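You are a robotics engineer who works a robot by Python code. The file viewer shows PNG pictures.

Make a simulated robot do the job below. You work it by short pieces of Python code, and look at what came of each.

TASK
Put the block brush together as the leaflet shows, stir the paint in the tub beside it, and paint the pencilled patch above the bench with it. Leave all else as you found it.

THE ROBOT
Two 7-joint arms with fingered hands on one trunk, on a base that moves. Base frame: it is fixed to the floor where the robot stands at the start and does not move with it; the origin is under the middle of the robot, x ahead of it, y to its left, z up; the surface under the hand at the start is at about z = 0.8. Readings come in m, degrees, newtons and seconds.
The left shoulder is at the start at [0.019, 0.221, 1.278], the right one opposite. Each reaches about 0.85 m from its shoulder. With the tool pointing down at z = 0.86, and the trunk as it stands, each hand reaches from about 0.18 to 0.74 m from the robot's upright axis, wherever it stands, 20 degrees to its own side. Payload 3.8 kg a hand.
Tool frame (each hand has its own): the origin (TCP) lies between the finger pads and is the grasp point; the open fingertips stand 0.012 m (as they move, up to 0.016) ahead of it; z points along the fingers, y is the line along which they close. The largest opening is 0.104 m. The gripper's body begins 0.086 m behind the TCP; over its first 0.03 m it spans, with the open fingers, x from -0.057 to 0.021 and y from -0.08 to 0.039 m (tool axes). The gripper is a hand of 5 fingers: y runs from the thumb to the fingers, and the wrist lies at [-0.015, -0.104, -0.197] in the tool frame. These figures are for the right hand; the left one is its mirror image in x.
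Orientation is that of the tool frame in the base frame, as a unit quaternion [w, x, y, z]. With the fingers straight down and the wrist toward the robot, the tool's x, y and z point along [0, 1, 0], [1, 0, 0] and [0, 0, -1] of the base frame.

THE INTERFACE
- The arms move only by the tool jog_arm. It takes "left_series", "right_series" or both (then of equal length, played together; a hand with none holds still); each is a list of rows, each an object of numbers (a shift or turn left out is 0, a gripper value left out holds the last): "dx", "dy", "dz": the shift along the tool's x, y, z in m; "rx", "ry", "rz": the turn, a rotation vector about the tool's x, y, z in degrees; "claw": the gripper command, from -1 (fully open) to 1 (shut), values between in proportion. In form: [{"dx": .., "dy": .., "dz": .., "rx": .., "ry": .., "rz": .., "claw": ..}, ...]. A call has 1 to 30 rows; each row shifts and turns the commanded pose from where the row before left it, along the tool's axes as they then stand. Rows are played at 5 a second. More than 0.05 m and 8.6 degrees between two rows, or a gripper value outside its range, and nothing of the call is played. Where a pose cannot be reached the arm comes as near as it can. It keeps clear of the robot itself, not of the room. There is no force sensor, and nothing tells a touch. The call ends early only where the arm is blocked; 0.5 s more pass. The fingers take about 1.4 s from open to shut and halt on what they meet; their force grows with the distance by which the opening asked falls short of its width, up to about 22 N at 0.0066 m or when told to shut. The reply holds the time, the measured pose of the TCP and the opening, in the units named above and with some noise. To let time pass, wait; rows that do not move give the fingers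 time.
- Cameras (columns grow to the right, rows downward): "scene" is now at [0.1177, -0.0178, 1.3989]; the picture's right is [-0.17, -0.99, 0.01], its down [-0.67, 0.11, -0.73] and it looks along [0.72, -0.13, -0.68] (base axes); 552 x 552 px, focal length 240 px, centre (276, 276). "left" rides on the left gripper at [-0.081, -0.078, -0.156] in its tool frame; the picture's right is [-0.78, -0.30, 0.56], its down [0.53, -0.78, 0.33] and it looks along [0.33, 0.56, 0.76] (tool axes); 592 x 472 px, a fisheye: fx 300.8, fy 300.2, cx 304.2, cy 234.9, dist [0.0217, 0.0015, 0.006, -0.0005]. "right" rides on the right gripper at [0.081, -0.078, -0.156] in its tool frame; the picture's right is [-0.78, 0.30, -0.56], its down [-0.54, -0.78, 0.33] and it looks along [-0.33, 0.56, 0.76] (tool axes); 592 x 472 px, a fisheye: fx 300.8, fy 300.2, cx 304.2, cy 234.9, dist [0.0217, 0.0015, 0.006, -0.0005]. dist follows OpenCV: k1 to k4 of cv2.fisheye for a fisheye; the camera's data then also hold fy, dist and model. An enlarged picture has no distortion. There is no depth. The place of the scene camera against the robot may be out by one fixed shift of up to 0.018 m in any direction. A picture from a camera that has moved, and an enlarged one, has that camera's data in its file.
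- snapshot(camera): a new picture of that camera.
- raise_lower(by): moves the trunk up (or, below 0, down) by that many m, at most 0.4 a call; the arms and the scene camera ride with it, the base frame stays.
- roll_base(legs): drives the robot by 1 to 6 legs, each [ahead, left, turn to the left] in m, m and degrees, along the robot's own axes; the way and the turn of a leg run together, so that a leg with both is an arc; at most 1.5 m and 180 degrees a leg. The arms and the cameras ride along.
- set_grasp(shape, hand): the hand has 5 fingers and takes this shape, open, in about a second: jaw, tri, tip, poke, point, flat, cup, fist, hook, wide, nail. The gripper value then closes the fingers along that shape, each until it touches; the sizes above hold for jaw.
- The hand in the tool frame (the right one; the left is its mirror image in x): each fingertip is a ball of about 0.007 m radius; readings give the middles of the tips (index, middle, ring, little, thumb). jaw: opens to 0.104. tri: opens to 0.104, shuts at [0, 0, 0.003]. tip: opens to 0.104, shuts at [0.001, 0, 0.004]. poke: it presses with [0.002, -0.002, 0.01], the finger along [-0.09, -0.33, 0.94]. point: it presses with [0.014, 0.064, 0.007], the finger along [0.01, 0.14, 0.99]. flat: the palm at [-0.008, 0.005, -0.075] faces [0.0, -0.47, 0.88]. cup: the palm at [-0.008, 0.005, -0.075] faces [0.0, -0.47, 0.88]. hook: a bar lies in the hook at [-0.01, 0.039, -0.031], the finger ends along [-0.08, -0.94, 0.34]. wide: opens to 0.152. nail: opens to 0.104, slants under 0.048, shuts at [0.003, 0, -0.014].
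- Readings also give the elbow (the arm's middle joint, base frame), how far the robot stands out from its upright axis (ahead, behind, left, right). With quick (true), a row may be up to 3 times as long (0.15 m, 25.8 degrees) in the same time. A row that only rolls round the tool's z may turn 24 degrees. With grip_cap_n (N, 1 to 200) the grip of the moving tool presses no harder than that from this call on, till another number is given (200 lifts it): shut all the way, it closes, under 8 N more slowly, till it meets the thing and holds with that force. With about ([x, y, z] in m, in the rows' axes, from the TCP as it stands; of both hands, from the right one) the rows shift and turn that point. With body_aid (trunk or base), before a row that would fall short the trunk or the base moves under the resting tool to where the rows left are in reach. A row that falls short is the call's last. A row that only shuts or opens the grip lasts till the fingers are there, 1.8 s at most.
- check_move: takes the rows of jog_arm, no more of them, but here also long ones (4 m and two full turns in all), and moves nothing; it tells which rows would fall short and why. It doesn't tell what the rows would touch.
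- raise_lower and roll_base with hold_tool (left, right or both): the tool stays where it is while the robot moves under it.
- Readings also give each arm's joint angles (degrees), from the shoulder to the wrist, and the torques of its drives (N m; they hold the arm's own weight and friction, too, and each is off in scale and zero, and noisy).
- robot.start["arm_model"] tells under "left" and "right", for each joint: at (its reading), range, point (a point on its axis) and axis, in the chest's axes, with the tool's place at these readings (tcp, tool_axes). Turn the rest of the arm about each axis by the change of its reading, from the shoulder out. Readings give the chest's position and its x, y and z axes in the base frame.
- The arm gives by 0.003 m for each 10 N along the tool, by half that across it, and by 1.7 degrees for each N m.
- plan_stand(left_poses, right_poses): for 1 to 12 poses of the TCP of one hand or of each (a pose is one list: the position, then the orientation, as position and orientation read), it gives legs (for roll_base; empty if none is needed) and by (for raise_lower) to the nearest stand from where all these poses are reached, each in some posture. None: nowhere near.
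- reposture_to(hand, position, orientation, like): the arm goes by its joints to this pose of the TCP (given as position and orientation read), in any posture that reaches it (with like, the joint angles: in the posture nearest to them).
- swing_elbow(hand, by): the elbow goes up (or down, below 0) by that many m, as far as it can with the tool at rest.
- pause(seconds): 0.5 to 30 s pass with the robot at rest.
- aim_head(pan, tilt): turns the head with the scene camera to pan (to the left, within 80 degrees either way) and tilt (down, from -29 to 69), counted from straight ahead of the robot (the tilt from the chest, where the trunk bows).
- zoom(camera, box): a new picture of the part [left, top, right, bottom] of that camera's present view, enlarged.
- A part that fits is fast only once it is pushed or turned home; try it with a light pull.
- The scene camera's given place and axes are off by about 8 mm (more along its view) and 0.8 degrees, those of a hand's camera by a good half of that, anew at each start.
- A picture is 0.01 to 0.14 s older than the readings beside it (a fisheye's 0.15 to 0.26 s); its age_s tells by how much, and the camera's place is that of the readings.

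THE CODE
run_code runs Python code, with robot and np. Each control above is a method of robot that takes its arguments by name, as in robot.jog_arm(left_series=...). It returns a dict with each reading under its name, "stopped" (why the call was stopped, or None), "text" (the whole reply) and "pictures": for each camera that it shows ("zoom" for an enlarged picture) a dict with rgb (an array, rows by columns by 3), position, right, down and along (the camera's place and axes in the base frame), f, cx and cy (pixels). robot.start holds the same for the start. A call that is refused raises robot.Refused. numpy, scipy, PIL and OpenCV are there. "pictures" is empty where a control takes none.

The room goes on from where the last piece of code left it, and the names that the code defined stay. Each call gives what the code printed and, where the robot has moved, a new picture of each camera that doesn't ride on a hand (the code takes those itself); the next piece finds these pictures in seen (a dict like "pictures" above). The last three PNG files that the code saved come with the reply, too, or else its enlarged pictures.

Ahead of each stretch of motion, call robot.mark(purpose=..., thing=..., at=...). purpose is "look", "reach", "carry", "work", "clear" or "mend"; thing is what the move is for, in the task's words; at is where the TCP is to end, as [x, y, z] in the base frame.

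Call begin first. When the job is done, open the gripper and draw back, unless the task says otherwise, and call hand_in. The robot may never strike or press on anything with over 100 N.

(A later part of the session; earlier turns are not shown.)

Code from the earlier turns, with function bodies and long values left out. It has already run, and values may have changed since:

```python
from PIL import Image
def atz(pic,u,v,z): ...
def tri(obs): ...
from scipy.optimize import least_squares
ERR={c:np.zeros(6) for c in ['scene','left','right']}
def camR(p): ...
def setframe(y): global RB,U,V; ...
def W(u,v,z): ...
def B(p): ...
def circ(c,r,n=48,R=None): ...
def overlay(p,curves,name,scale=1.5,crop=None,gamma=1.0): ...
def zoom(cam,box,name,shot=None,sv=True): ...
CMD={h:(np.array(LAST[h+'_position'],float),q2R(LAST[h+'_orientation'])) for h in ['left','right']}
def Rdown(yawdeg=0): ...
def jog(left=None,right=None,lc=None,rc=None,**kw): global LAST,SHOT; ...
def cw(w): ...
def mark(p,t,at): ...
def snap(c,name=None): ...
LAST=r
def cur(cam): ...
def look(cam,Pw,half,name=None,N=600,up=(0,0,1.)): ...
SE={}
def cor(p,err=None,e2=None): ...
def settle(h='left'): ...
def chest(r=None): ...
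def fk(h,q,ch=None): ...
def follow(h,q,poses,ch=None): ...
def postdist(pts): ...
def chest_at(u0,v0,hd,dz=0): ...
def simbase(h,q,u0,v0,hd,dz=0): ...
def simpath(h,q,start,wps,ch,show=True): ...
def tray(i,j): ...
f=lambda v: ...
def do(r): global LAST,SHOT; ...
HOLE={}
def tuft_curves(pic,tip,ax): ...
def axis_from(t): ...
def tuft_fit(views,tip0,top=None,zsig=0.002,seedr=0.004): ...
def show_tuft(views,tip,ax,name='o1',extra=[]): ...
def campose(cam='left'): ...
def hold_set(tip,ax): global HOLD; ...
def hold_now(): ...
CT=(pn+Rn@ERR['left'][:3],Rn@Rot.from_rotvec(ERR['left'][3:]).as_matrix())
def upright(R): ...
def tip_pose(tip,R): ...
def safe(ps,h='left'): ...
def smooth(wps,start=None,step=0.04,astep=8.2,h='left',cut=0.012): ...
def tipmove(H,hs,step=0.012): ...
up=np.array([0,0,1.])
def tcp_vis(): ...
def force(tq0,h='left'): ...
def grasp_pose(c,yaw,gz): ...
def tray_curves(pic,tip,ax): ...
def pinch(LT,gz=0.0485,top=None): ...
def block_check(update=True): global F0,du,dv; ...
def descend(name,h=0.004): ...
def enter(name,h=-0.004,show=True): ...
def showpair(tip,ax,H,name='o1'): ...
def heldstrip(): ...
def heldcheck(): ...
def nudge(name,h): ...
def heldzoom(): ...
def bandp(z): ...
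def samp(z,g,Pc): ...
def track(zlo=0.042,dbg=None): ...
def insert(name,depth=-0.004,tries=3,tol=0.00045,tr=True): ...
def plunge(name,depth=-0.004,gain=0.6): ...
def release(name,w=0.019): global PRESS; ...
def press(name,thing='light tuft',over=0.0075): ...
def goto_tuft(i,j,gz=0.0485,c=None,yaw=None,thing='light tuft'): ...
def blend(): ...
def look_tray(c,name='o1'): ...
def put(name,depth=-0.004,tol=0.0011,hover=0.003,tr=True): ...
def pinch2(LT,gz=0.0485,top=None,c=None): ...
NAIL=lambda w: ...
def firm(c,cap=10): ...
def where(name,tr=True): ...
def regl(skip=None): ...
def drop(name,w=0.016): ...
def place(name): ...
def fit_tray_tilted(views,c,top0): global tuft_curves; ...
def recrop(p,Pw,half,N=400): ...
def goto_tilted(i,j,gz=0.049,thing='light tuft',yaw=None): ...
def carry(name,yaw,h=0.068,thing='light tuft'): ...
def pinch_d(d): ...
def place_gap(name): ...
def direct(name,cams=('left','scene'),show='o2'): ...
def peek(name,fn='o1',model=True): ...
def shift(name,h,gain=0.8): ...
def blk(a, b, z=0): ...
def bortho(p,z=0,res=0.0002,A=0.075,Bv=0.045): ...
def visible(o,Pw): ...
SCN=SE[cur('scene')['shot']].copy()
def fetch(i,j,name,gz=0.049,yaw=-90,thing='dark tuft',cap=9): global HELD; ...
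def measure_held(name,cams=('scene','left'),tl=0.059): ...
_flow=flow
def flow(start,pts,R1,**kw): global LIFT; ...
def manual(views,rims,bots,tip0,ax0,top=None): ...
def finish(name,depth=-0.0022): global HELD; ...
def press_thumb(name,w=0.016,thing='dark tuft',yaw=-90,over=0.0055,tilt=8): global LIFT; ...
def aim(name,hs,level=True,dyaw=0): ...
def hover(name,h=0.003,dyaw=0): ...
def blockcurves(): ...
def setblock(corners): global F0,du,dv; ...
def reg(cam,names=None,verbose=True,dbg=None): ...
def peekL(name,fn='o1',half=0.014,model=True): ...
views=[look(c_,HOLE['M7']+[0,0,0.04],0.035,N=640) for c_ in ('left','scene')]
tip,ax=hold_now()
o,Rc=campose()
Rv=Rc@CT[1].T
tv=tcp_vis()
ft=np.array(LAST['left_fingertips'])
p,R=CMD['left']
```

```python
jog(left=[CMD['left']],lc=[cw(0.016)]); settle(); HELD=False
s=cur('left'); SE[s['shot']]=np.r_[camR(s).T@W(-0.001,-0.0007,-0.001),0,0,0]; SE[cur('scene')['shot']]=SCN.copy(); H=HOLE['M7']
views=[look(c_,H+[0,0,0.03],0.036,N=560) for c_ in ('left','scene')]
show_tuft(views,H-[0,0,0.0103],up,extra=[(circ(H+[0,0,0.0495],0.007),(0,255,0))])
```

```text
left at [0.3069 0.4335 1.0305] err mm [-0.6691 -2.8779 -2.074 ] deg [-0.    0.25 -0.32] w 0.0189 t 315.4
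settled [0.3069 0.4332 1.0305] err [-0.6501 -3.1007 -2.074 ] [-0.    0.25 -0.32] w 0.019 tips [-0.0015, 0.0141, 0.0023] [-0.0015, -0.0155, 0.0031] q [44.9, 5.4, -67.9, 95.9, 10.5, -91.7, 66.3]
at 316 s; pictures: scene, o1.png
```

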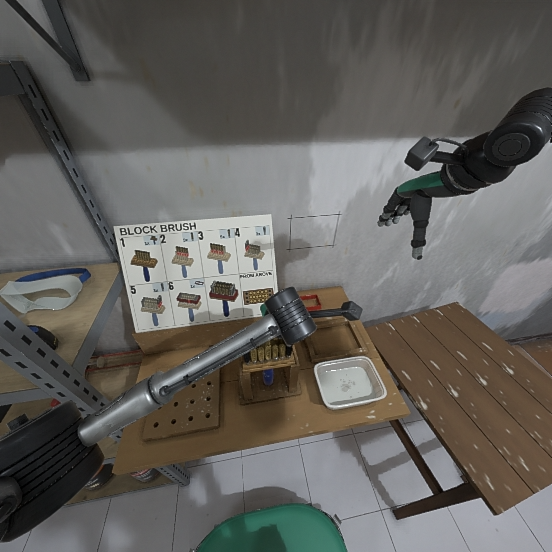

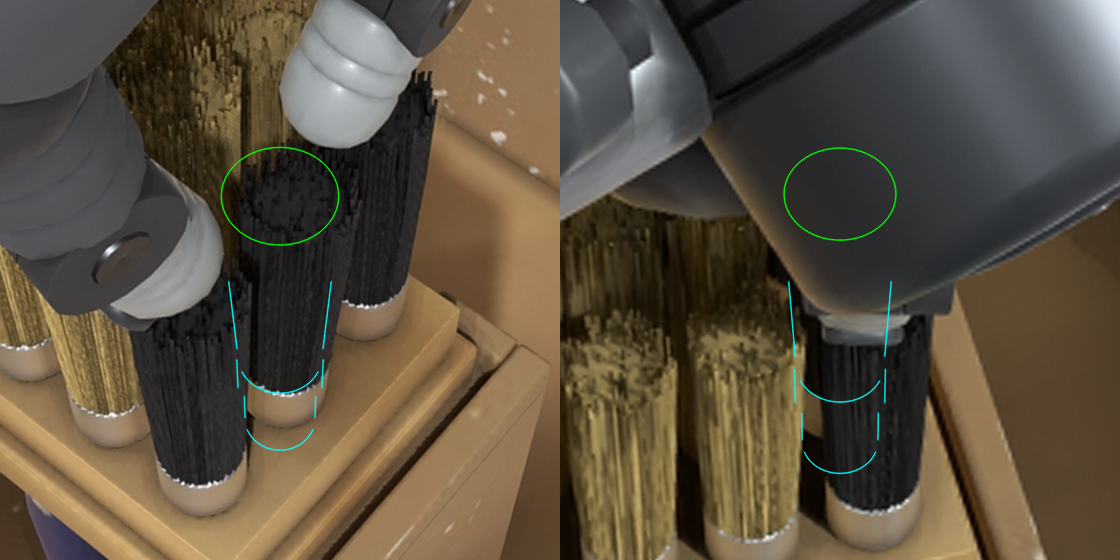

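```python
blend()
Hs=HOLE['M7'].copy(); HOLE['M7']=Hs+W(0.004,0,0)
press_thumb('M7',yaw=-3,over=0.006); HOLE['M7']=Hs
settle()
s=cur('left'); SE[s['shot']]=np.r_[camR(s).T@W(-0.001,-0.0007,-0.001),0,0,0]; SE[cur('scene')['shot']]=SCN.copy(); H=HOLE['M7']
views=[look(c_,H+[0,0,0.03],0.036,N=560) for c_ in ('left','scene')]
show_tuft(views,H-[0,0,0.0103],up,extra=[(circ(H+[0,0,0.0495],0.007),(0,255,0))])
```

```text
left at [0.3135 0.4521 1.0325] err mm [ 1.147  -4.4393  5.6817] deg [ 0.27 -0.11 -0.51] w 0.0134 t 317.9
PRESS F [  0.6   2.1 -11. ] nail [ 0.7 -0.  49.2]
settled [0.3139 0.4534 1.032 ] err [ 1.5715 -3.1014  5.1817] [ 0.27 -0.11 -0.51] w 0.015 tips [-0.0011, 0.0145, 0.0043] [0.0006, -0.0148, 0.0028] q [46.1, 5.7, -72.0, 94.9, 3.3, -87.3, 69.8]
at 318 s; pictures: scene, o1.png
```

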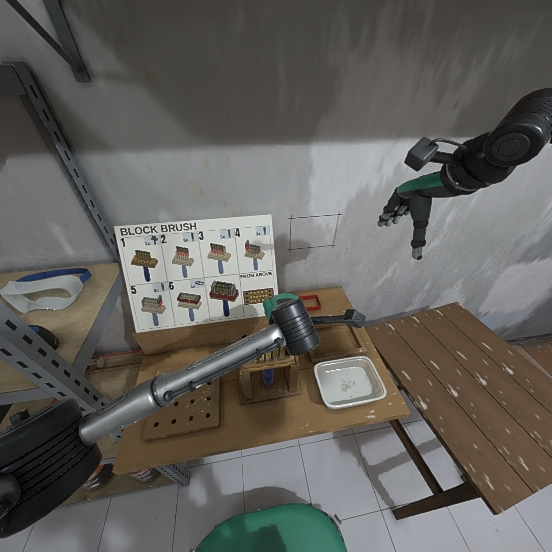

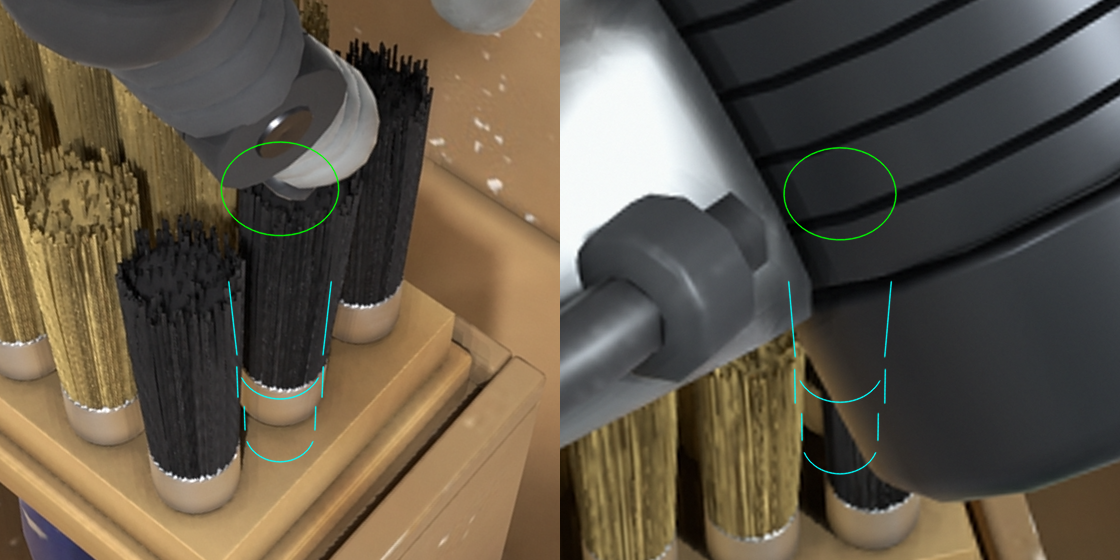

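```python
ch=chest(); print('chest',B(ch[0]),ch[1].round(3))
print({k:v for k,v in LAST.items() if k not in('pictures','text')})
for tg,yw in [((0.05,0.30,1.08),-45),((0.02,0.28,1.05),-20),((0.0,0.25,1.05),-10),((0.05,0.25,1.10),-30),((0.0,0.28,1.0),0)]:
    st=CMD['left']; b=B(st[0])
    ps=_flow(st,[W(b[0],b[1],b[2]+0.05),W(*tg)],Rdown(yw),rot=(0.15,0.95),rad=0.03)
    qs=follow('left',LAST['left_joint angles'],ps); pts=fk('left',qs[-1][0])[2]
    print(tg,yw,qs[-1][0].round(0),'elbow',B(pts[3]).round(3),'wrist',B(pts[5]).round(3),'post',round(min(postdist(fk('left',q)[2]) for q,e in qs),3),len(ps))
```

```text
chest [ 0.2001 -0.0291  1.3591] [[ 0.93  -0.367  0.001]
 [ 0.367  0.93   0.001]
 [-0.002 -0.     1.   ]]
{'stopped': None, 'time_s': 318.4, 'left_position': [0.5373, -0.1241, 1.032], 'left_orientation': [0.043, 0.585, 0.808, 0.058], 'left_gripper_width': 0.015, 'left_shape': 'tip', 'left_fingertips': [[-0.0011, 0.0145, 0.0043], [0.0092, -0.004, -0.0471], [0.0257, -0.007, -0.0549], [0.0358, -0.0076, -0.0616], [0.0006, -0.0148, 0.0028]], 'left_joint angles': [46.1, 5.7, -72.0, 94.9, 3.3, -87.3, 69.8], 'left_joint torques': [9.3, -1.37, 2.98, 0.95, 0.39, -0.16, -0.37], 'left_elbow': [0.2061, 0.1054, 1.1582], 'right_position': [0.6363, -0.3163, 1.245], 'right_orientation': [0.0, 0.562, 0.827, 0.0], 'right_gripper_width': 0.1036, 'right_shape': 'jaw', 'right_fingertips': [[0.0051, 0.0575, 0.0024], [-0.0109, 0.0592, 0.0044], [-0.0277, 0.0593, 0.0001], [-0.0428, 0.0571, -0.0183], [-0.0003, -0.0591, 0.0017]], 'right_joint angles': [-16.4, 114.6, 19.6, 113.9, 89.5, -51.1, 39.5], 'right_joint torques': [11.21, 9.29, 8.27, -2.95, -0.38, 0.5, 0.14], 'right_elbow': [0.3215, -0.6032, 1.4773], 'trunk travel left (down, up)': [-0.429, 0.028], 'robot x, y, heading': [0.0755, -0.1837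, 21.5], 'stands out': [0.55, 0.363, 0.325, 0.56], 'chest position': [0.0469, -0.1967, 1.3591], 'chest axes': [[0.9301, 0.3673, -0.0015], [-0.3673, 0.9301, -0.0003], [0.0013, 0.0008, 1.0]], 'head pan, tilt': [-9.6, 40.9]}
(0.05, 0.3, 1.08) -45 [ 33.  84. -52. 142.  58. -49.  22.] elbow [-0.308  0.057  1.322] wrist [-0.049  0.254  1.27 ] post 0.18 10
(0.02, 0.28, 1.05) -20 [ 24.  92. -56. 142.  27. -53.  62.] elbow [-0.314  0.033  1.351] wrist [-0.079  0.225  1.224] post 0.191 11
(0.0, 0.25, 1.05) -10 [ 22. 112. -60. 142.  16. -49.  84.] elbow [-0.302 -0.006  1.442] wrist [-0.15   0.2    1.235] post 0.194 11
(0.05, 0.25, 1.1) -30 [ 37. 127. -52. 142.  52. -31.  52.] elbow [-0.268 -0.068  1.496] wrist [-0.183  0.215  1.35 ] post 0.162 11
(0.0, 0.28, 1.0) 0 [ 18.  81. -62. 142.   9. -67.  82.] elbow [-0.305  0.047  1.295] wrist [-0.036  0.195  1.176] post 0.197 11
at 318 s; pictures: none, as the robot has not moved
```

```python
st=CMD['left']; b=B(st[0]); tg=W(0.05,0.37,1.06); LIFT=False
ps=_flow(st,[W(b[0],b[1],b[2]+0.05),W(0.18,0.42,1.08),tg],Rdown(-25),rot=(0.15,0.95),rad=0.03,v0=0.012)
assert safe(ps)
mark('clear','dark tuft',tg)
jog(left=ps); settle()
SE[cur('scene')['shot']]=SCN.copy()
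v=look('scene',blk(0,0,0.02),0.075,'o1',N=1000)
cs=blockcurves()+[(circ(HOLE[n]+[0,0,0.0495],0.007),(0,255,0)) for n in ('M0','B0')]
overlay(v,cs,'o2',scale=1)
v2=look('right',blk(0,0,0.02),0.075,'o3',N=800)
```

```text
post 0.173 ikerr 0.0000 [ 32.  67. -51. 136.  42. -63.  41.]
left at [0.0498 0.3691 1.0601] err mm [-0.1528 -0.8886  0.1   ] deg [ 0.36  0.02 -0.42] w 0.0134 t 320.8
settled [0.05   0.369  1.0599] err [ 0.0331 -0.9625 -0.1   ] [ 0.04 -0.11 -0.25] w 0.0134 tips [-0.0011, 0.0145, 0.0043] [0.0006, -0.0163, 0.0038] q [31.8, 68.0, -51.1, 136.5, 41.3, -62.7, 41.1]
at 321 s; pictures: scene, o1.png, o2.png, o3.png
```

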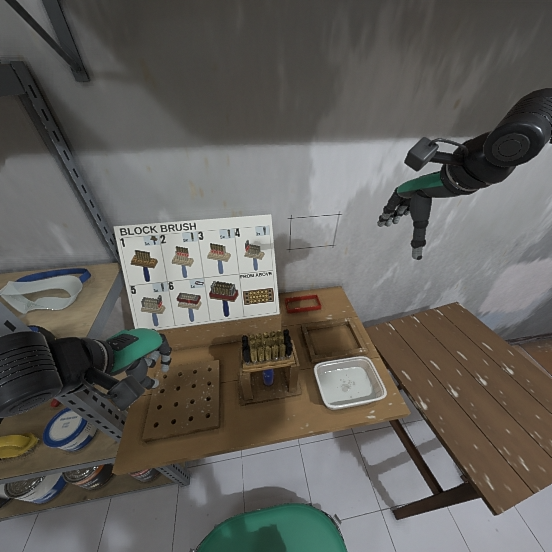

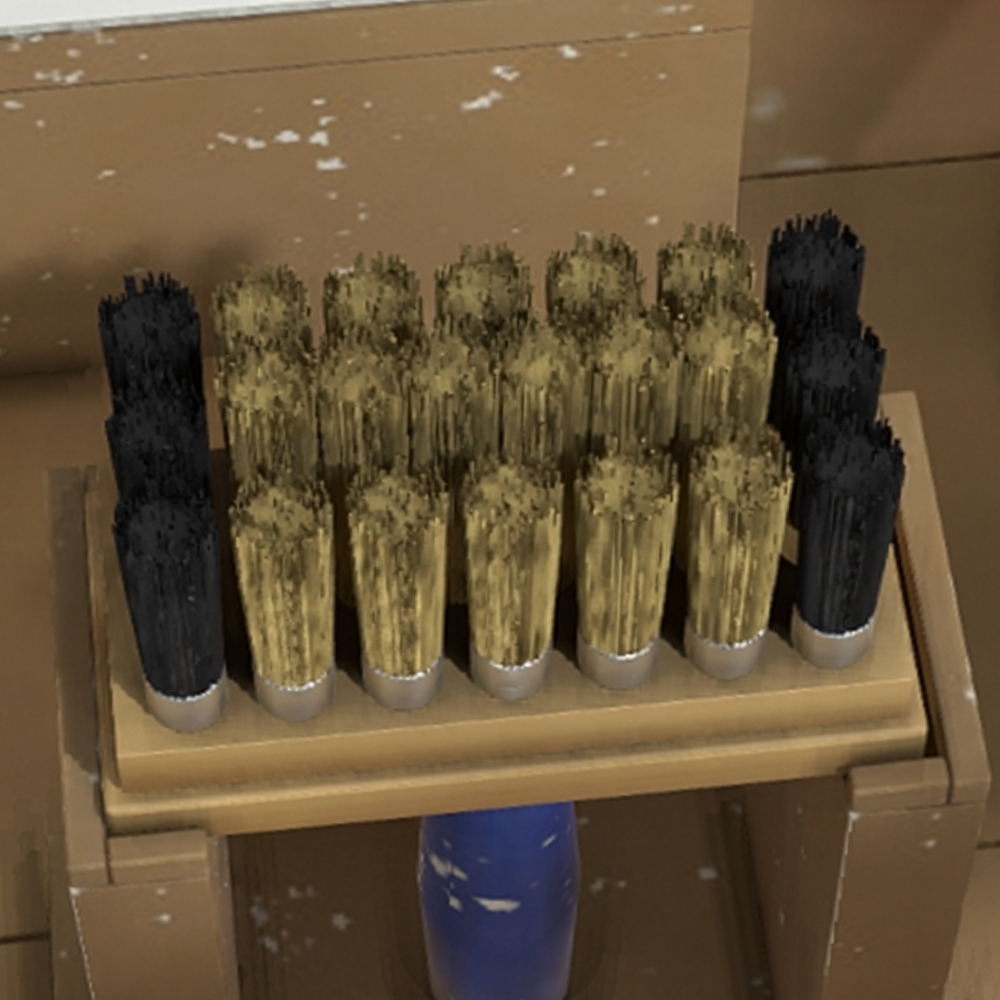

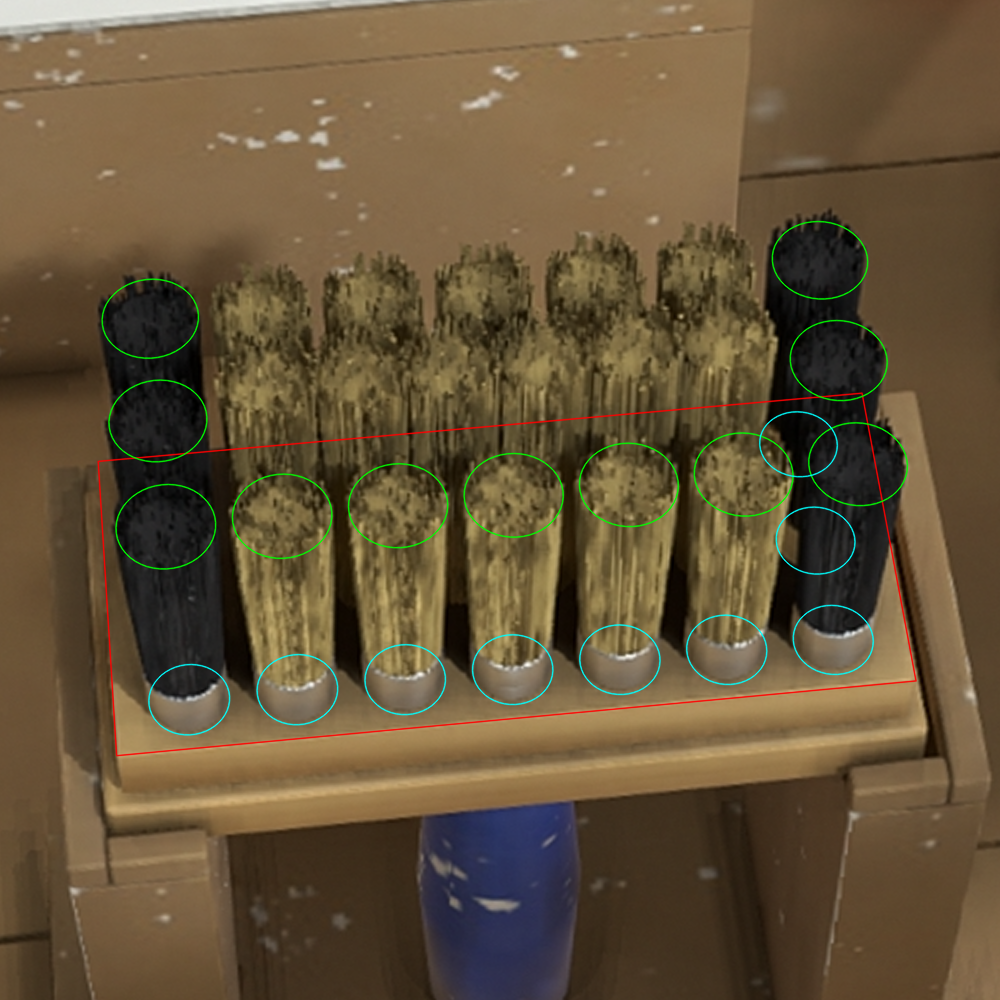

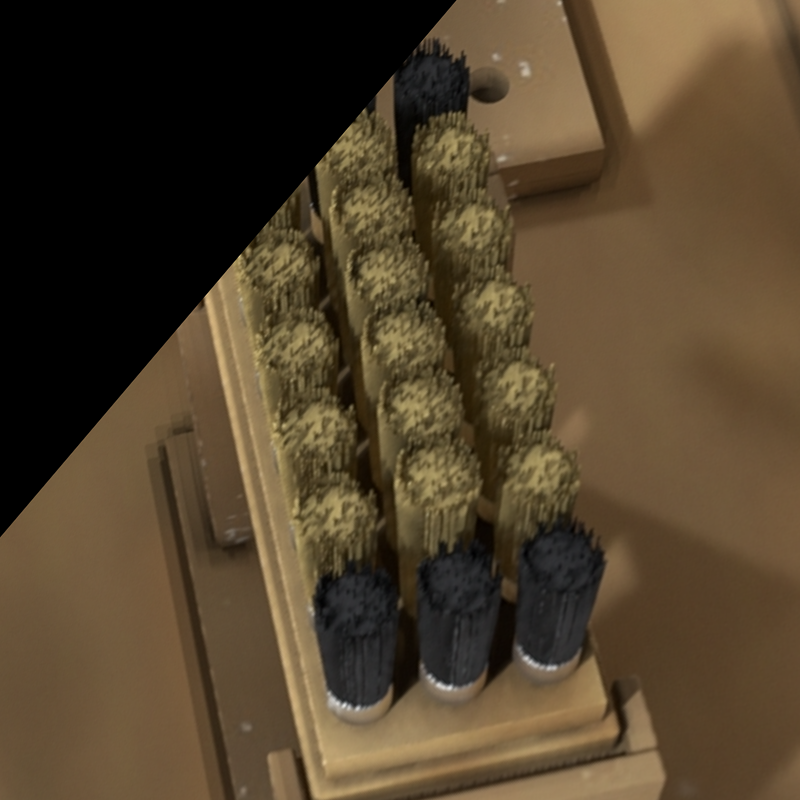

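```python
z1=zoom('scene',[168,274,284,330],'o1')
vb=look('scene',W(0.435,0.712,0.815),0.085,'o2',N=900)
vr=look('right',W(0.435,0.712,0.815),0.085,'o3',N=900)
```

```text
at 321 s; pictures: o1.png, o2.png, o3.png
```

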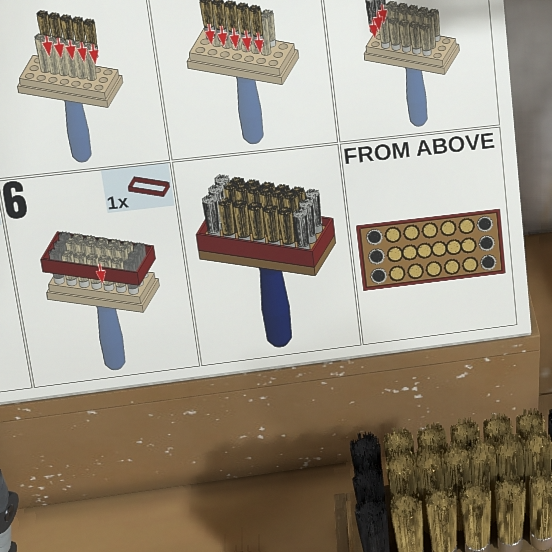

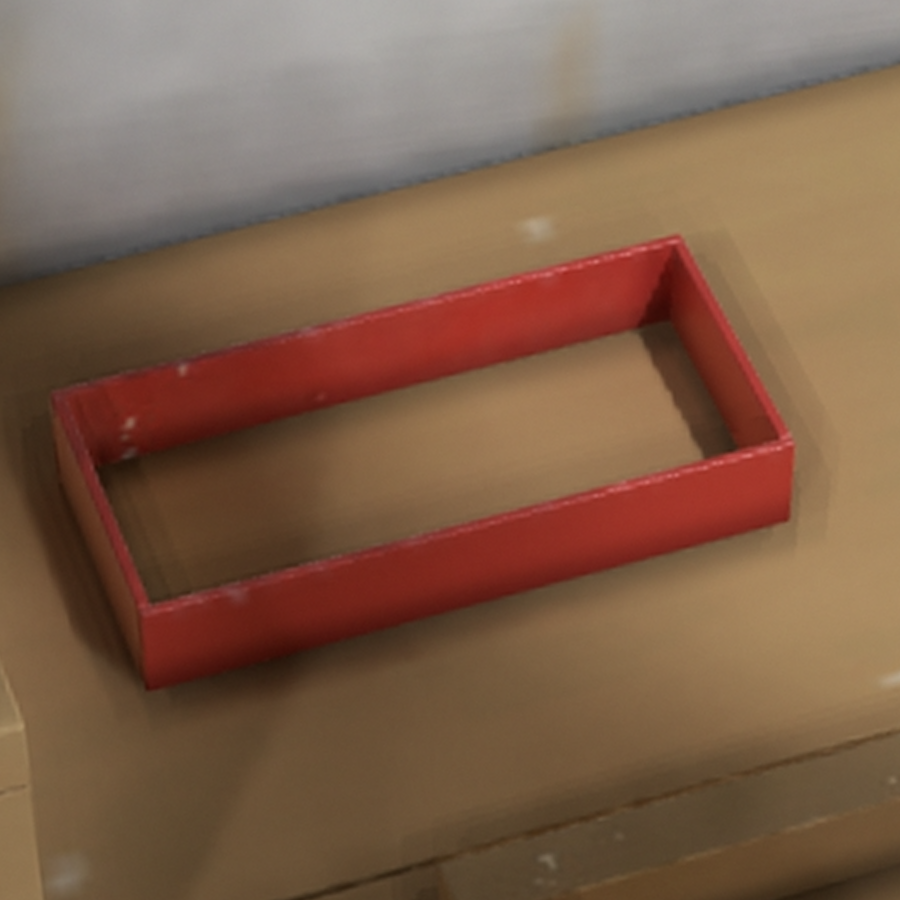

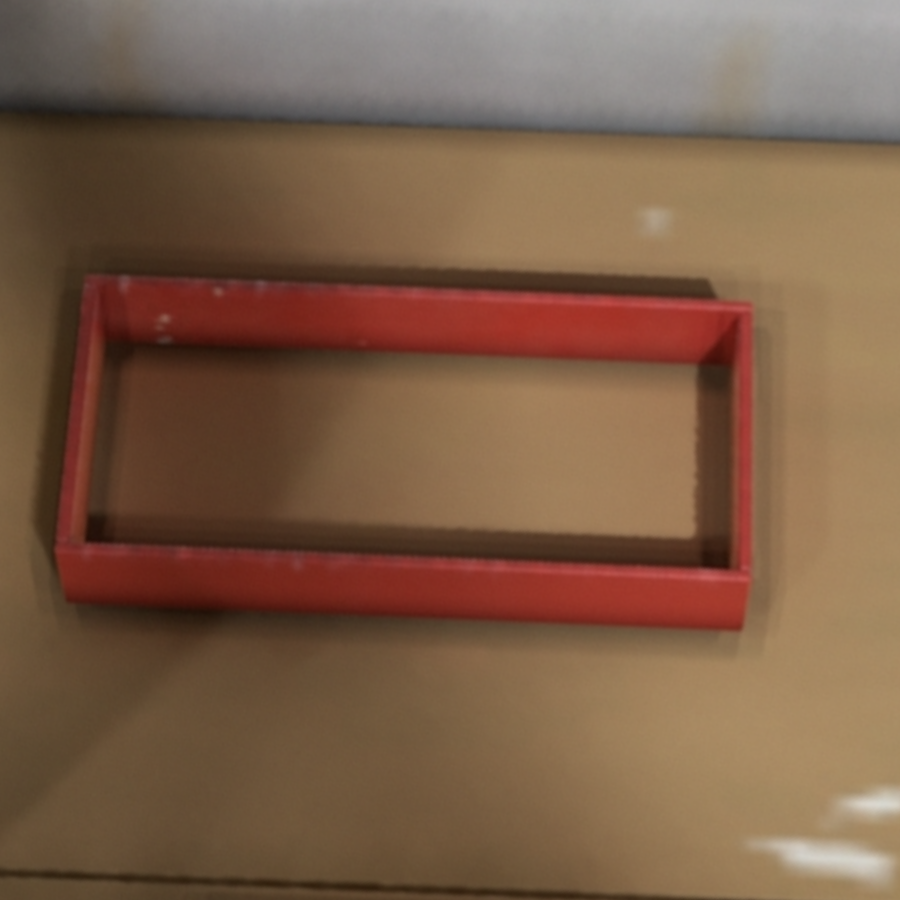

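```python
sp_=[(53,392),(680,236),(794,440),(141,608),(148,689),(789,519)]; rp_=[(86,275),(752,303),(751,577),(55,546),(67,601),(742,630)]
for a_,b_ in zip(sp_,rp_):
    P,e=tri([(cor(vb),*a_),(cor(vr),*b_)]); print(B(P).round(4),np.round(e,4), B(atz(cor(vb),*a_,0.822)).round(4))
print(ERR)
vps=look('scene',W(0.47,0.80,1.07),0.12,'o1',N=900)
vpr=look('right',W(0.47,0.80,1.07),0.12,'o2',N=900)
vts=look('scene',W(0.50,0.47,0.83),0.17,'o3',N=1000)
```

```text
[0.3652 0.7376 0.8301] [0.0004 0.0004] [0.3671 0.7448 0.822 ]
[0.4911 0.7382 0.8291] [0.0004 0.0004] [0.4941 0.7445 0.822 ]
[0.4912 0.6803 0.8298] [0.0002 0.0002] [0.4945 0.6867 0.822 ]
[0.3651 0.6801 0.8308] [0.0001 0.0001] [0.367  0.6875 0.822 ]
[0.3652 0.6797 0.8087] [0.0001 0.0001] [0.3626 0.6687 0.822 ]
[0.4912 0.6798 0.8085] [0.0003 0.0003] [0.4861 0.6685 0.822 ]
{'scene': array([ 0.0037, -0.0163,  0.0064,  0.0018, -0.0031, -0.0051]), 'left': array([-0.0002,  0.0004, -0.0108,  0.0013,  0.0023, -0.0049]), 'right': array([ 0.0031,  0.0042, -0.0027, -0.0007,  0.0034, -0.0032])}
at 321 s; pictures: o1.png, o2.png, o3.png
```

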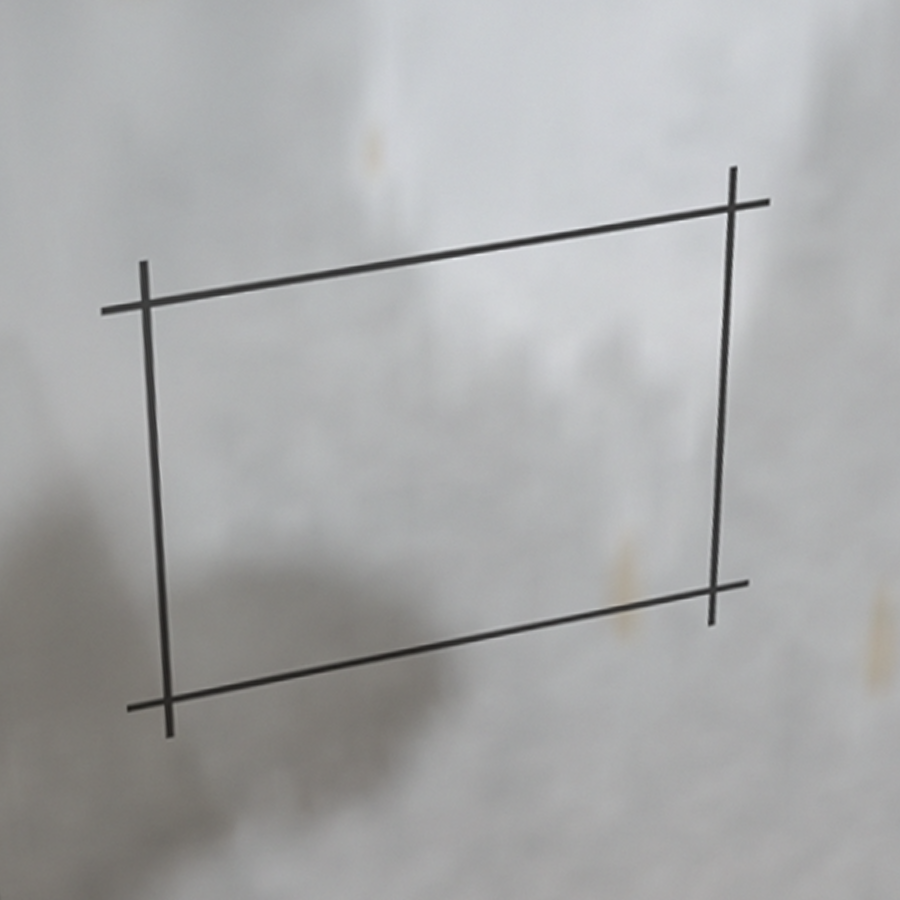

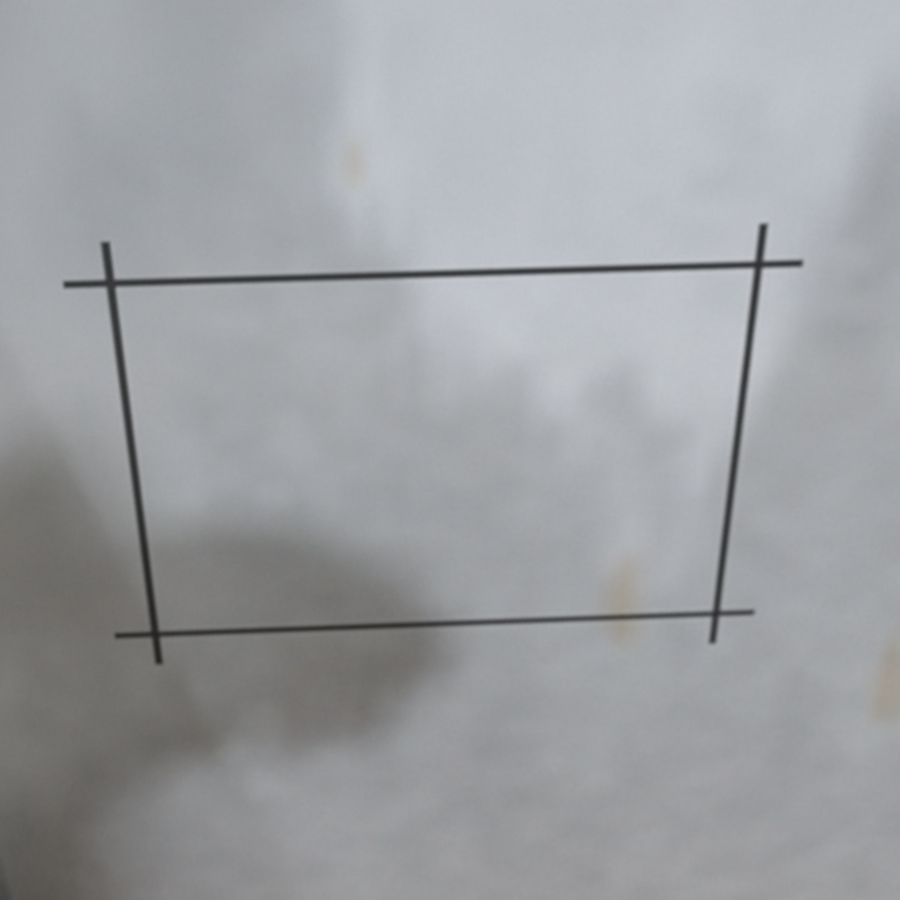

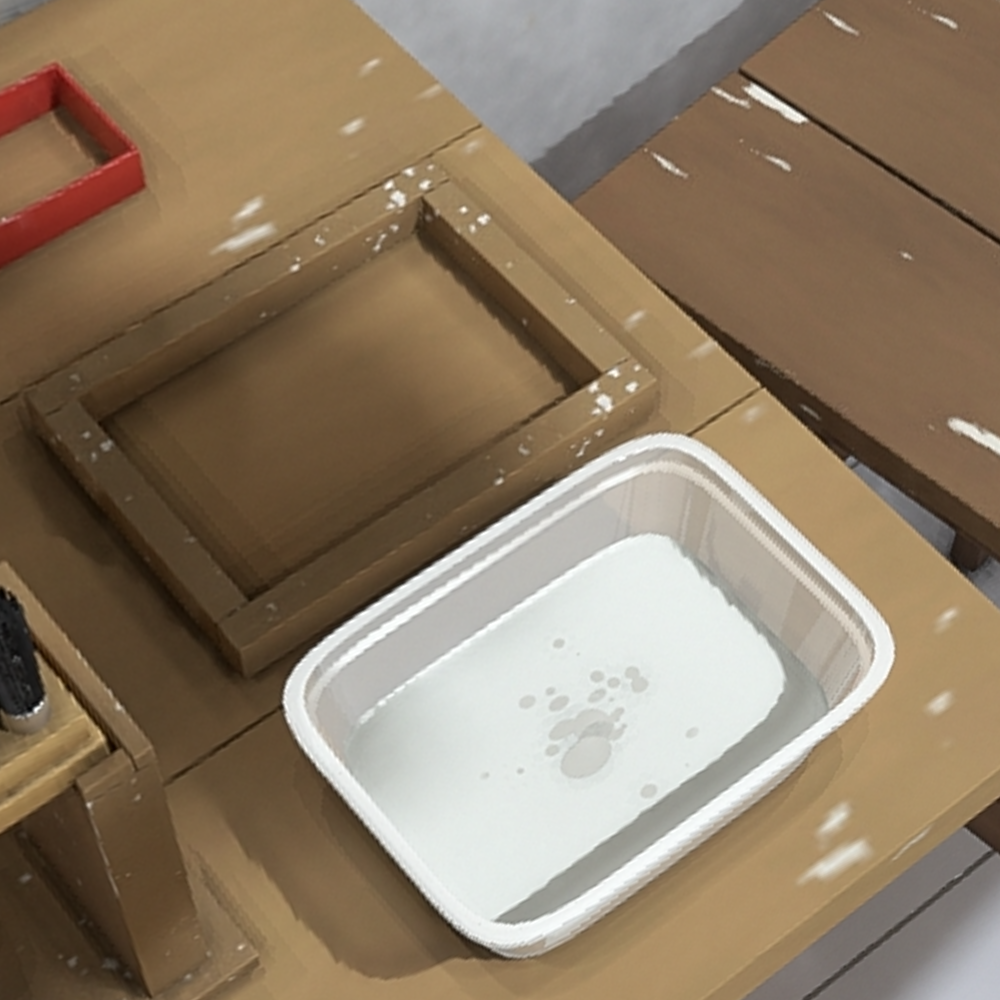

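```python
PATCH=[]
for a_,b_ in zip([(146,303),(731,208),(713,590),(168,701)],[(111,283),(759,264),(717,613),(156,634)]):
    P,e=tri([(cor(vps),*a_),(cor(vpr),*b_)]); print(B(P).round(4),np.round(e,4)); PATCH.append(P)
vtr=look('right',W(0.50,0.47,0.83),0.17,'o1',N=1000,up=V)
vt2=look('scene',W(0.48,0.39,0.84),0.125,'o2',N=1000)
vtl=look('left',W(0.27,0.44,0.9),0.13,'o3',N=900)
```

```text
[0.3876 0.7918 1.1323] [0.0002 0.0002]
[0.5453 0.7918 1.1326] [0.0002 0.0002]
[0.5452 0.7911 1.0146] [0. 0.]
[0.3874 0.7912 1.0137] [0. 0.]
at 321 s; pictures: o1.png, o2.png, o3.png
```

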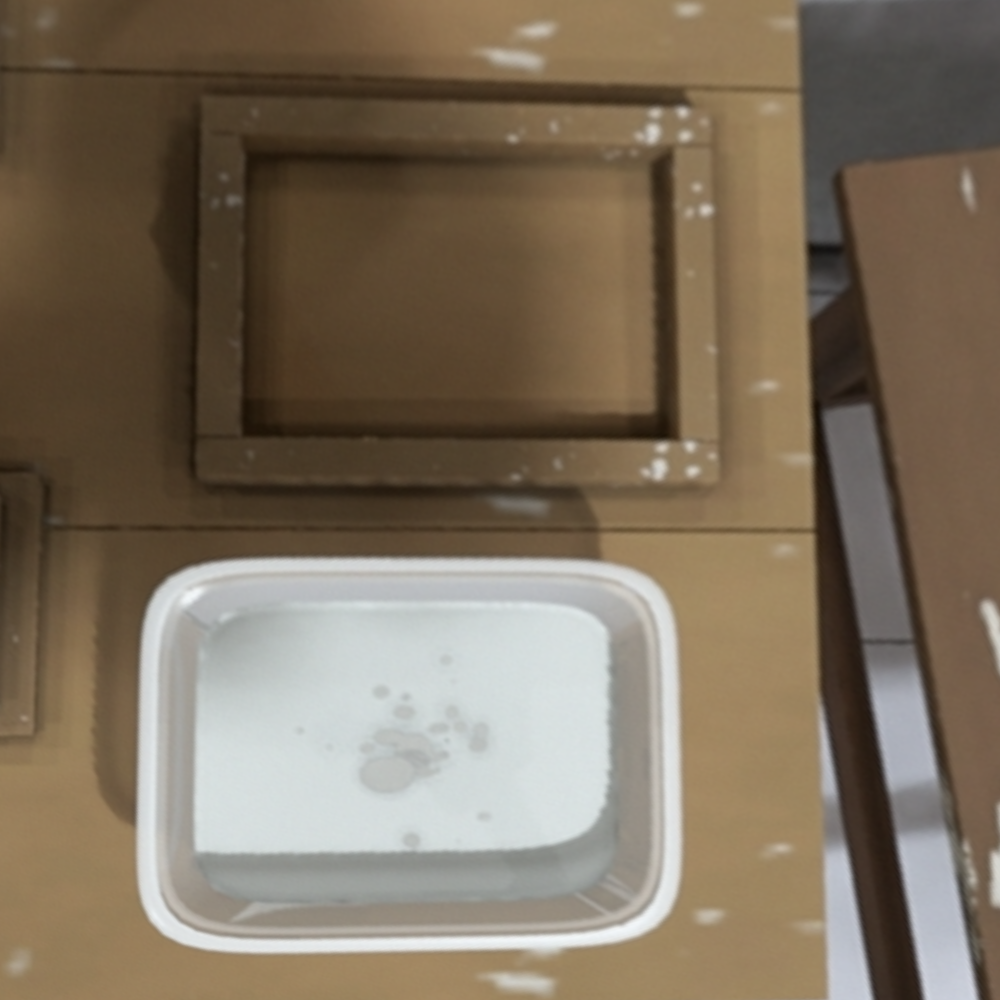

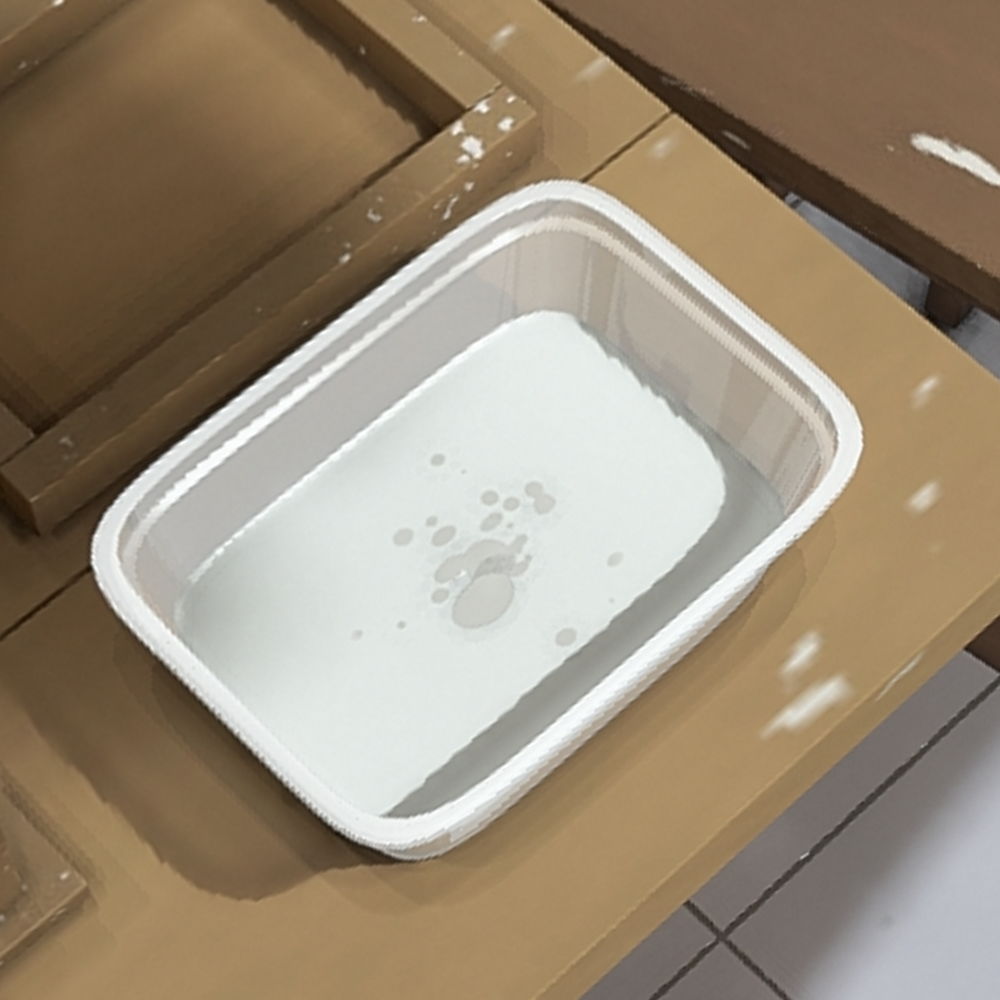

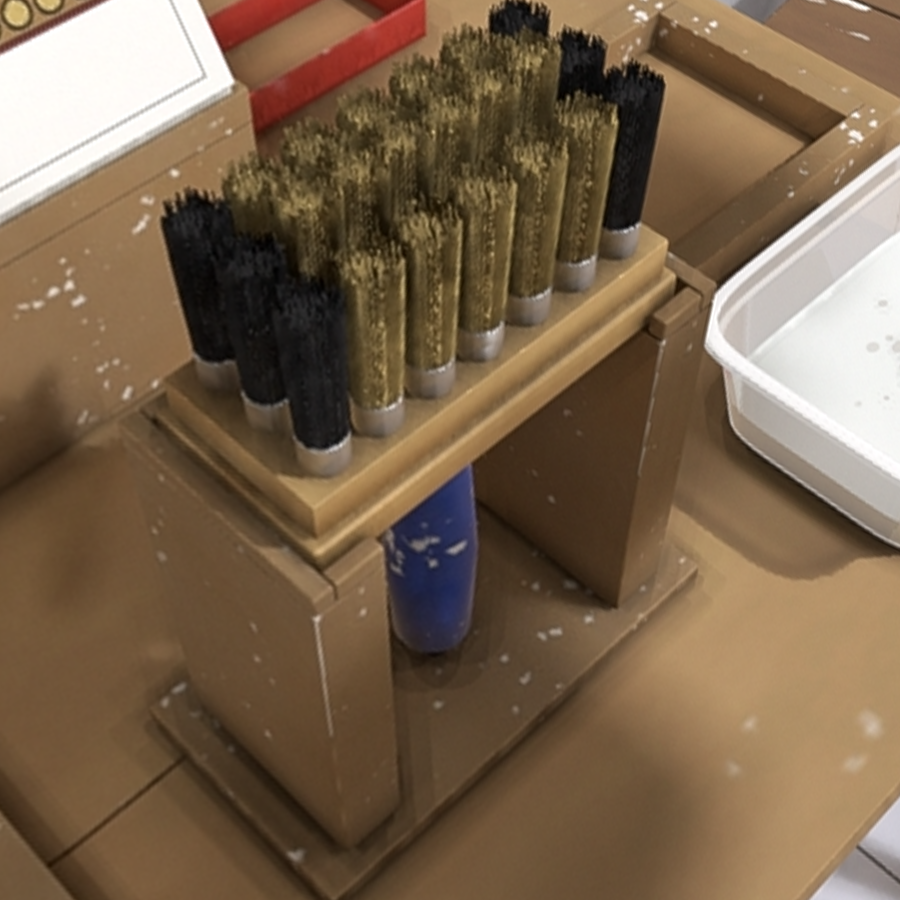

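```python
for a_,b_ in zip([(437,460),(566,637),(615,559),(402,537),(357,634)],[(446,660),(411,840),(484,817),(381,692),(300,731)]):
    P,e=tri([(cor(vt2),*a_),(cor(vtr),*b_)]); print('spot',B(P).round(4),np.round(e,4))
# frame top corners
for a_,b_ in zip([(423,197),(604,374),(250,601),(79,397)],[(674,146),(679,440),(241,437),(245,136)]):
    P,e=tri([(cor(vts),*a_),(cor(vtr),*b_)]); print('frame',B(P).round(4),np.round(e,4))
def rrect(c,a,b,r,z,yaw=0,n=10):
    pts=[]
    for k,(sa,sb) in enumerate([(1,1),(-1,1),(-1,-1),(1,-1)]):
        t=np.linspace(k*np.pi/2,(k+1)*np.pi/2,n); pts+=[(sa*(a-r)+r*np.cos(x),sb*(b-r)+r*np.sin(x)) for x in t]
    pts=np.array(pts+pts[:1]); cs,sn=np.cos(yaw),np.sin(yaw); pts=pts@np.array([[cs,sn],[-sn,cs]])
    return np.array([W(c[0]+x,c[1]+y,z) for x,y in pts])
def rdist(P,c,a,b,r,yaw):
    d=np.array([B(p)[:2] for p in P])-c; cs,sn=np.cos(yaw),np.sin(yaw); d=d@np.array([[cs,-sn],[sn,cs]]); q=np.abs(d)-[a-r,b-r]
    return np.linalg.norm(np.maximum(q,0),axis=1)+np.minimum(q.max(1),0)-r
rimR=[(400,557),(250,558),(560,560),(680,760),(678,650),(681,880),(136,760),(141,640),(139,880),(400,951),(250,951),(560,948),(160,583),(657,580),(660,930),(162,930)]
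rimS=[(300,340),(200,428),(430,237),(560,181),(650,226),(760,311),(862,425),(90,560),(130,487)]
def f(x):
    c=x[:2];z=x[5]
    P=[atz(cor(vtr),*p,z) for p in rimR]+[atz(cor(vt2),*p,z) for p in rimS]
    return rdist(P,c,x[2],x[3],x[4],x[6])*1e3
r=least_squares(f,[0.47,0.39,0.088,0.063,0.025,0.86,0]); print(r.x.round(4),np.round(r.fun,1)); TUB=r.x
cs=[(rrect(TUB[:2],*TUB[2:6],TUB[6]),(255,0,0))]
overlay(vt2,cs,'o1',scale=0.8); overlay(vtr,cs,'o2',scale=0.8)
vhs=look('scene',W(0.259,0.436,0.89),0.11,'o3',N=900)
```

```text
spot [0.4822 0.4158 0.8249] [0.0001 0.0001]
spot [0.4709 0.3561 0.8252] [0. 0.]
spot [0.4952 0.3635 0.8252] [0. 0.]
spot [0.4604 0.4051 0.8251] [0.0001 0.0001]
spot [0.4335 0.3921 0.8255] [0.0002 0.0002]
frame [0.5629 0.5975 0.8262] [0.0004 0.0004]
frame [0.5633 0.4916 0.8264] [0.0006 0.0006]
frame [0.4119 0.4914 0.8251] [0.0004 0.0004]
frame [0.4115 0.5966 0.8274] [0.0002 0.0002]
[0.4701 0.386  0.0849 0.0609 0.0243 0.8619 0.0126] [ 0.1  0.  -1.  -0.3 -0.  -0.5  0.8 -0.2 -0.6  0.2 -0.9  0.4  0.5  0.2  1.4 -1.   1.4 -0.6  1.5 -1.2 -0.4  1.   0.   0.3 -1.4]
at 321 s; pictures: o1.png, o2.png, o3.png
```

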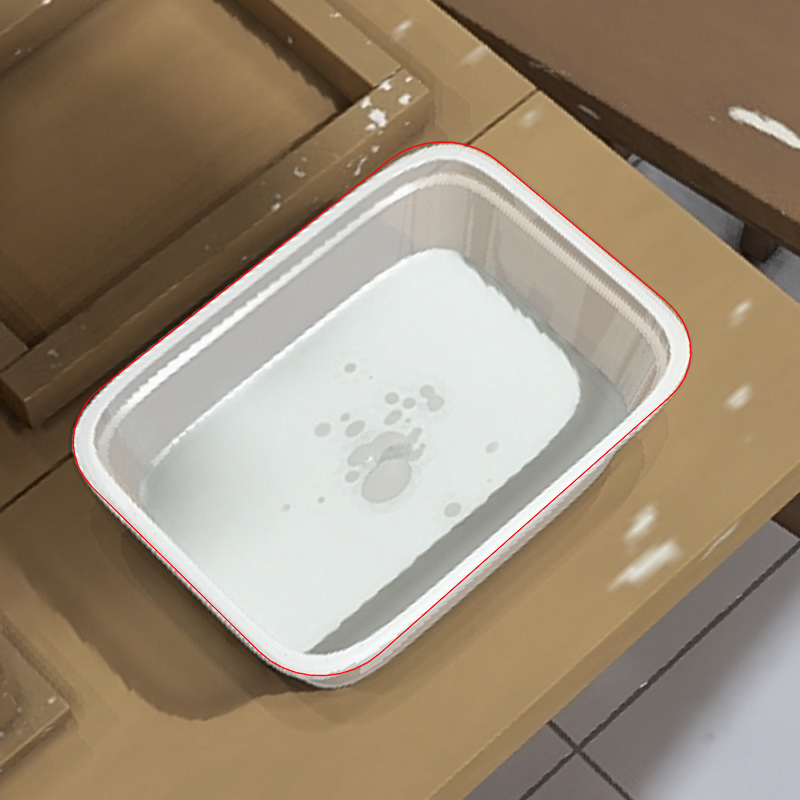

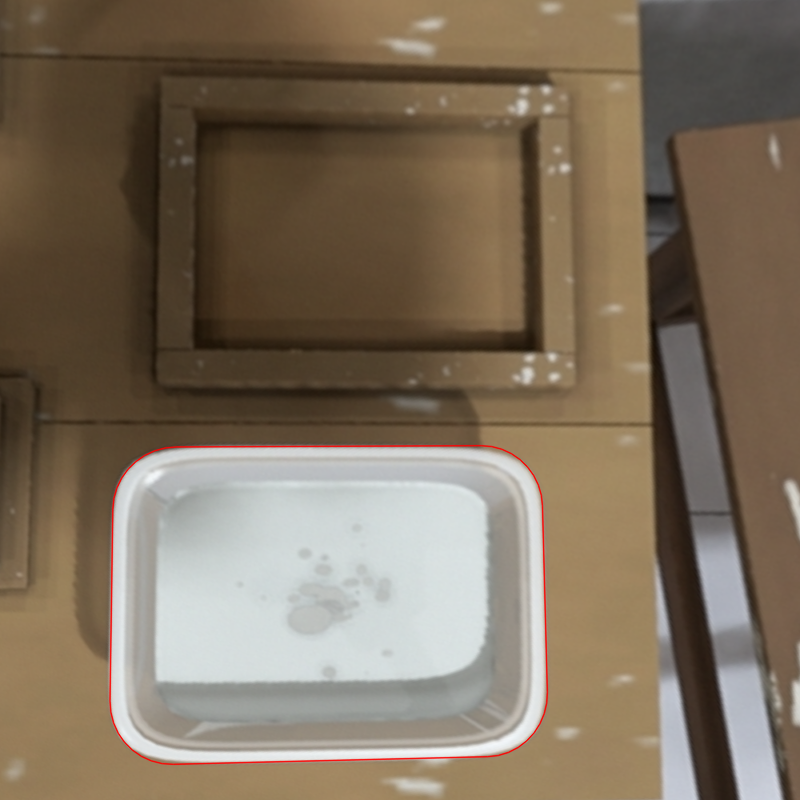

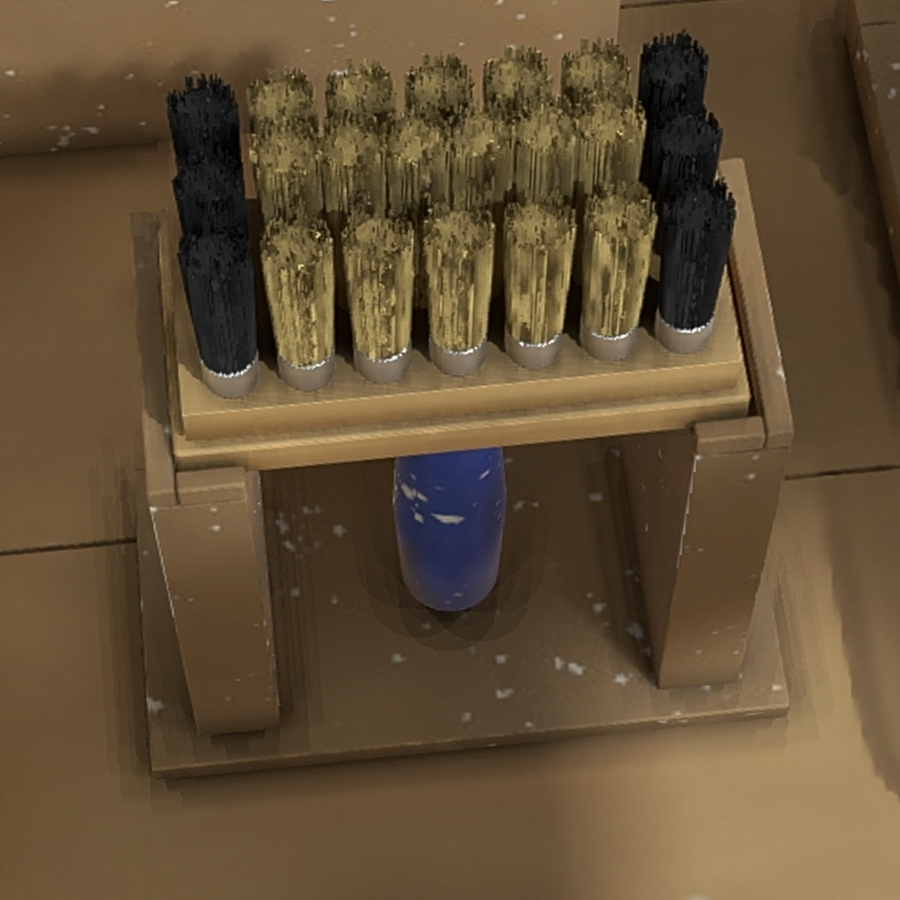

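```python
s=cur('left'); SE[s['shot']]=np.zeros(6)
for nm,a_,b_ in [('L inner foot',(279,730),(399,804)),('R inner foot',(660,688),(617,606)),('R lip',(697,432),(663,322)),('plate FL',(152,772),(333,893)),('plate FR',(789,708),(697,568)),('blk FL',(183,415),(315,511)),('blk FR',(737,366),(668,240)),('L outer foot',(198,735),(350,848)),('L wall top front',(149,487),(318,598)),('R wall top front',(791,425),(712,283)),('speck',(450,519),(456,548))]:
    P,e=tri([(cor(vhs),*a_),(cor(vtl),*b_)]); print(nm,B(P).round(4),np.round(e,4))
c=blk(0,0)
def handle(prof,c):
    return [(circ(np.r_[c[:2],z],r),(255,255,0)) for z,r in prof]
prof=[(0.94,0.011),(0.92,0.0125),(0.90,0.014),(0.88,0.0145),(0.86,0.014),(0.845,0.011)]
a1=overlay(vhs,handle(prof,c),None,scale=1.5,crop=(300,380,600,700)); a2=overlay(vtl,handle(prof,c),None,scale=1.5,crop=(290,400,590,720))
Image.fromarray(np.concatenate([a1,a2],1)).save('o1.png'); print(B(c))
vl2=look('left',W(0.259,0.436,0.885),0.06,'o2',N=800)
```

```text
L inner foot [0.2104 0.4002 0.8117] [0.0011 0.0011]
R inner foot [0.3112 0.4008 0.813 ] [0.0008 0.0008]
R lip [0.3101 0.4016 0.953 ] [0. 0.]
plate FL [0.1768 0.3922 0.8129] [0.0018 0.0018]
plate FR [0.3449 0.3932 0.809 ] [0.0007 0.0007]
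blk FL [0.1989 0.4092 0.9686] [0.0003 0.0003]
blk FR [0.3182 0.4086 0.9707] [0.0011 0.0011]
L outer foot [0.1893 0.3991 0.8155] [0.0008 0.0008]
L wall top front [0.1898 0.3997 0.9542] [0.0001 0.0001]
R wall top front [0.3311 0.402  0.9519] [0.0002 0.0002]
speck [0.2578 0.4241 0.8777] [0.0008 0.0008]
[0.2591 0.4356 0.9685]
at 321 s; pictures: o1.png, o2.png
```

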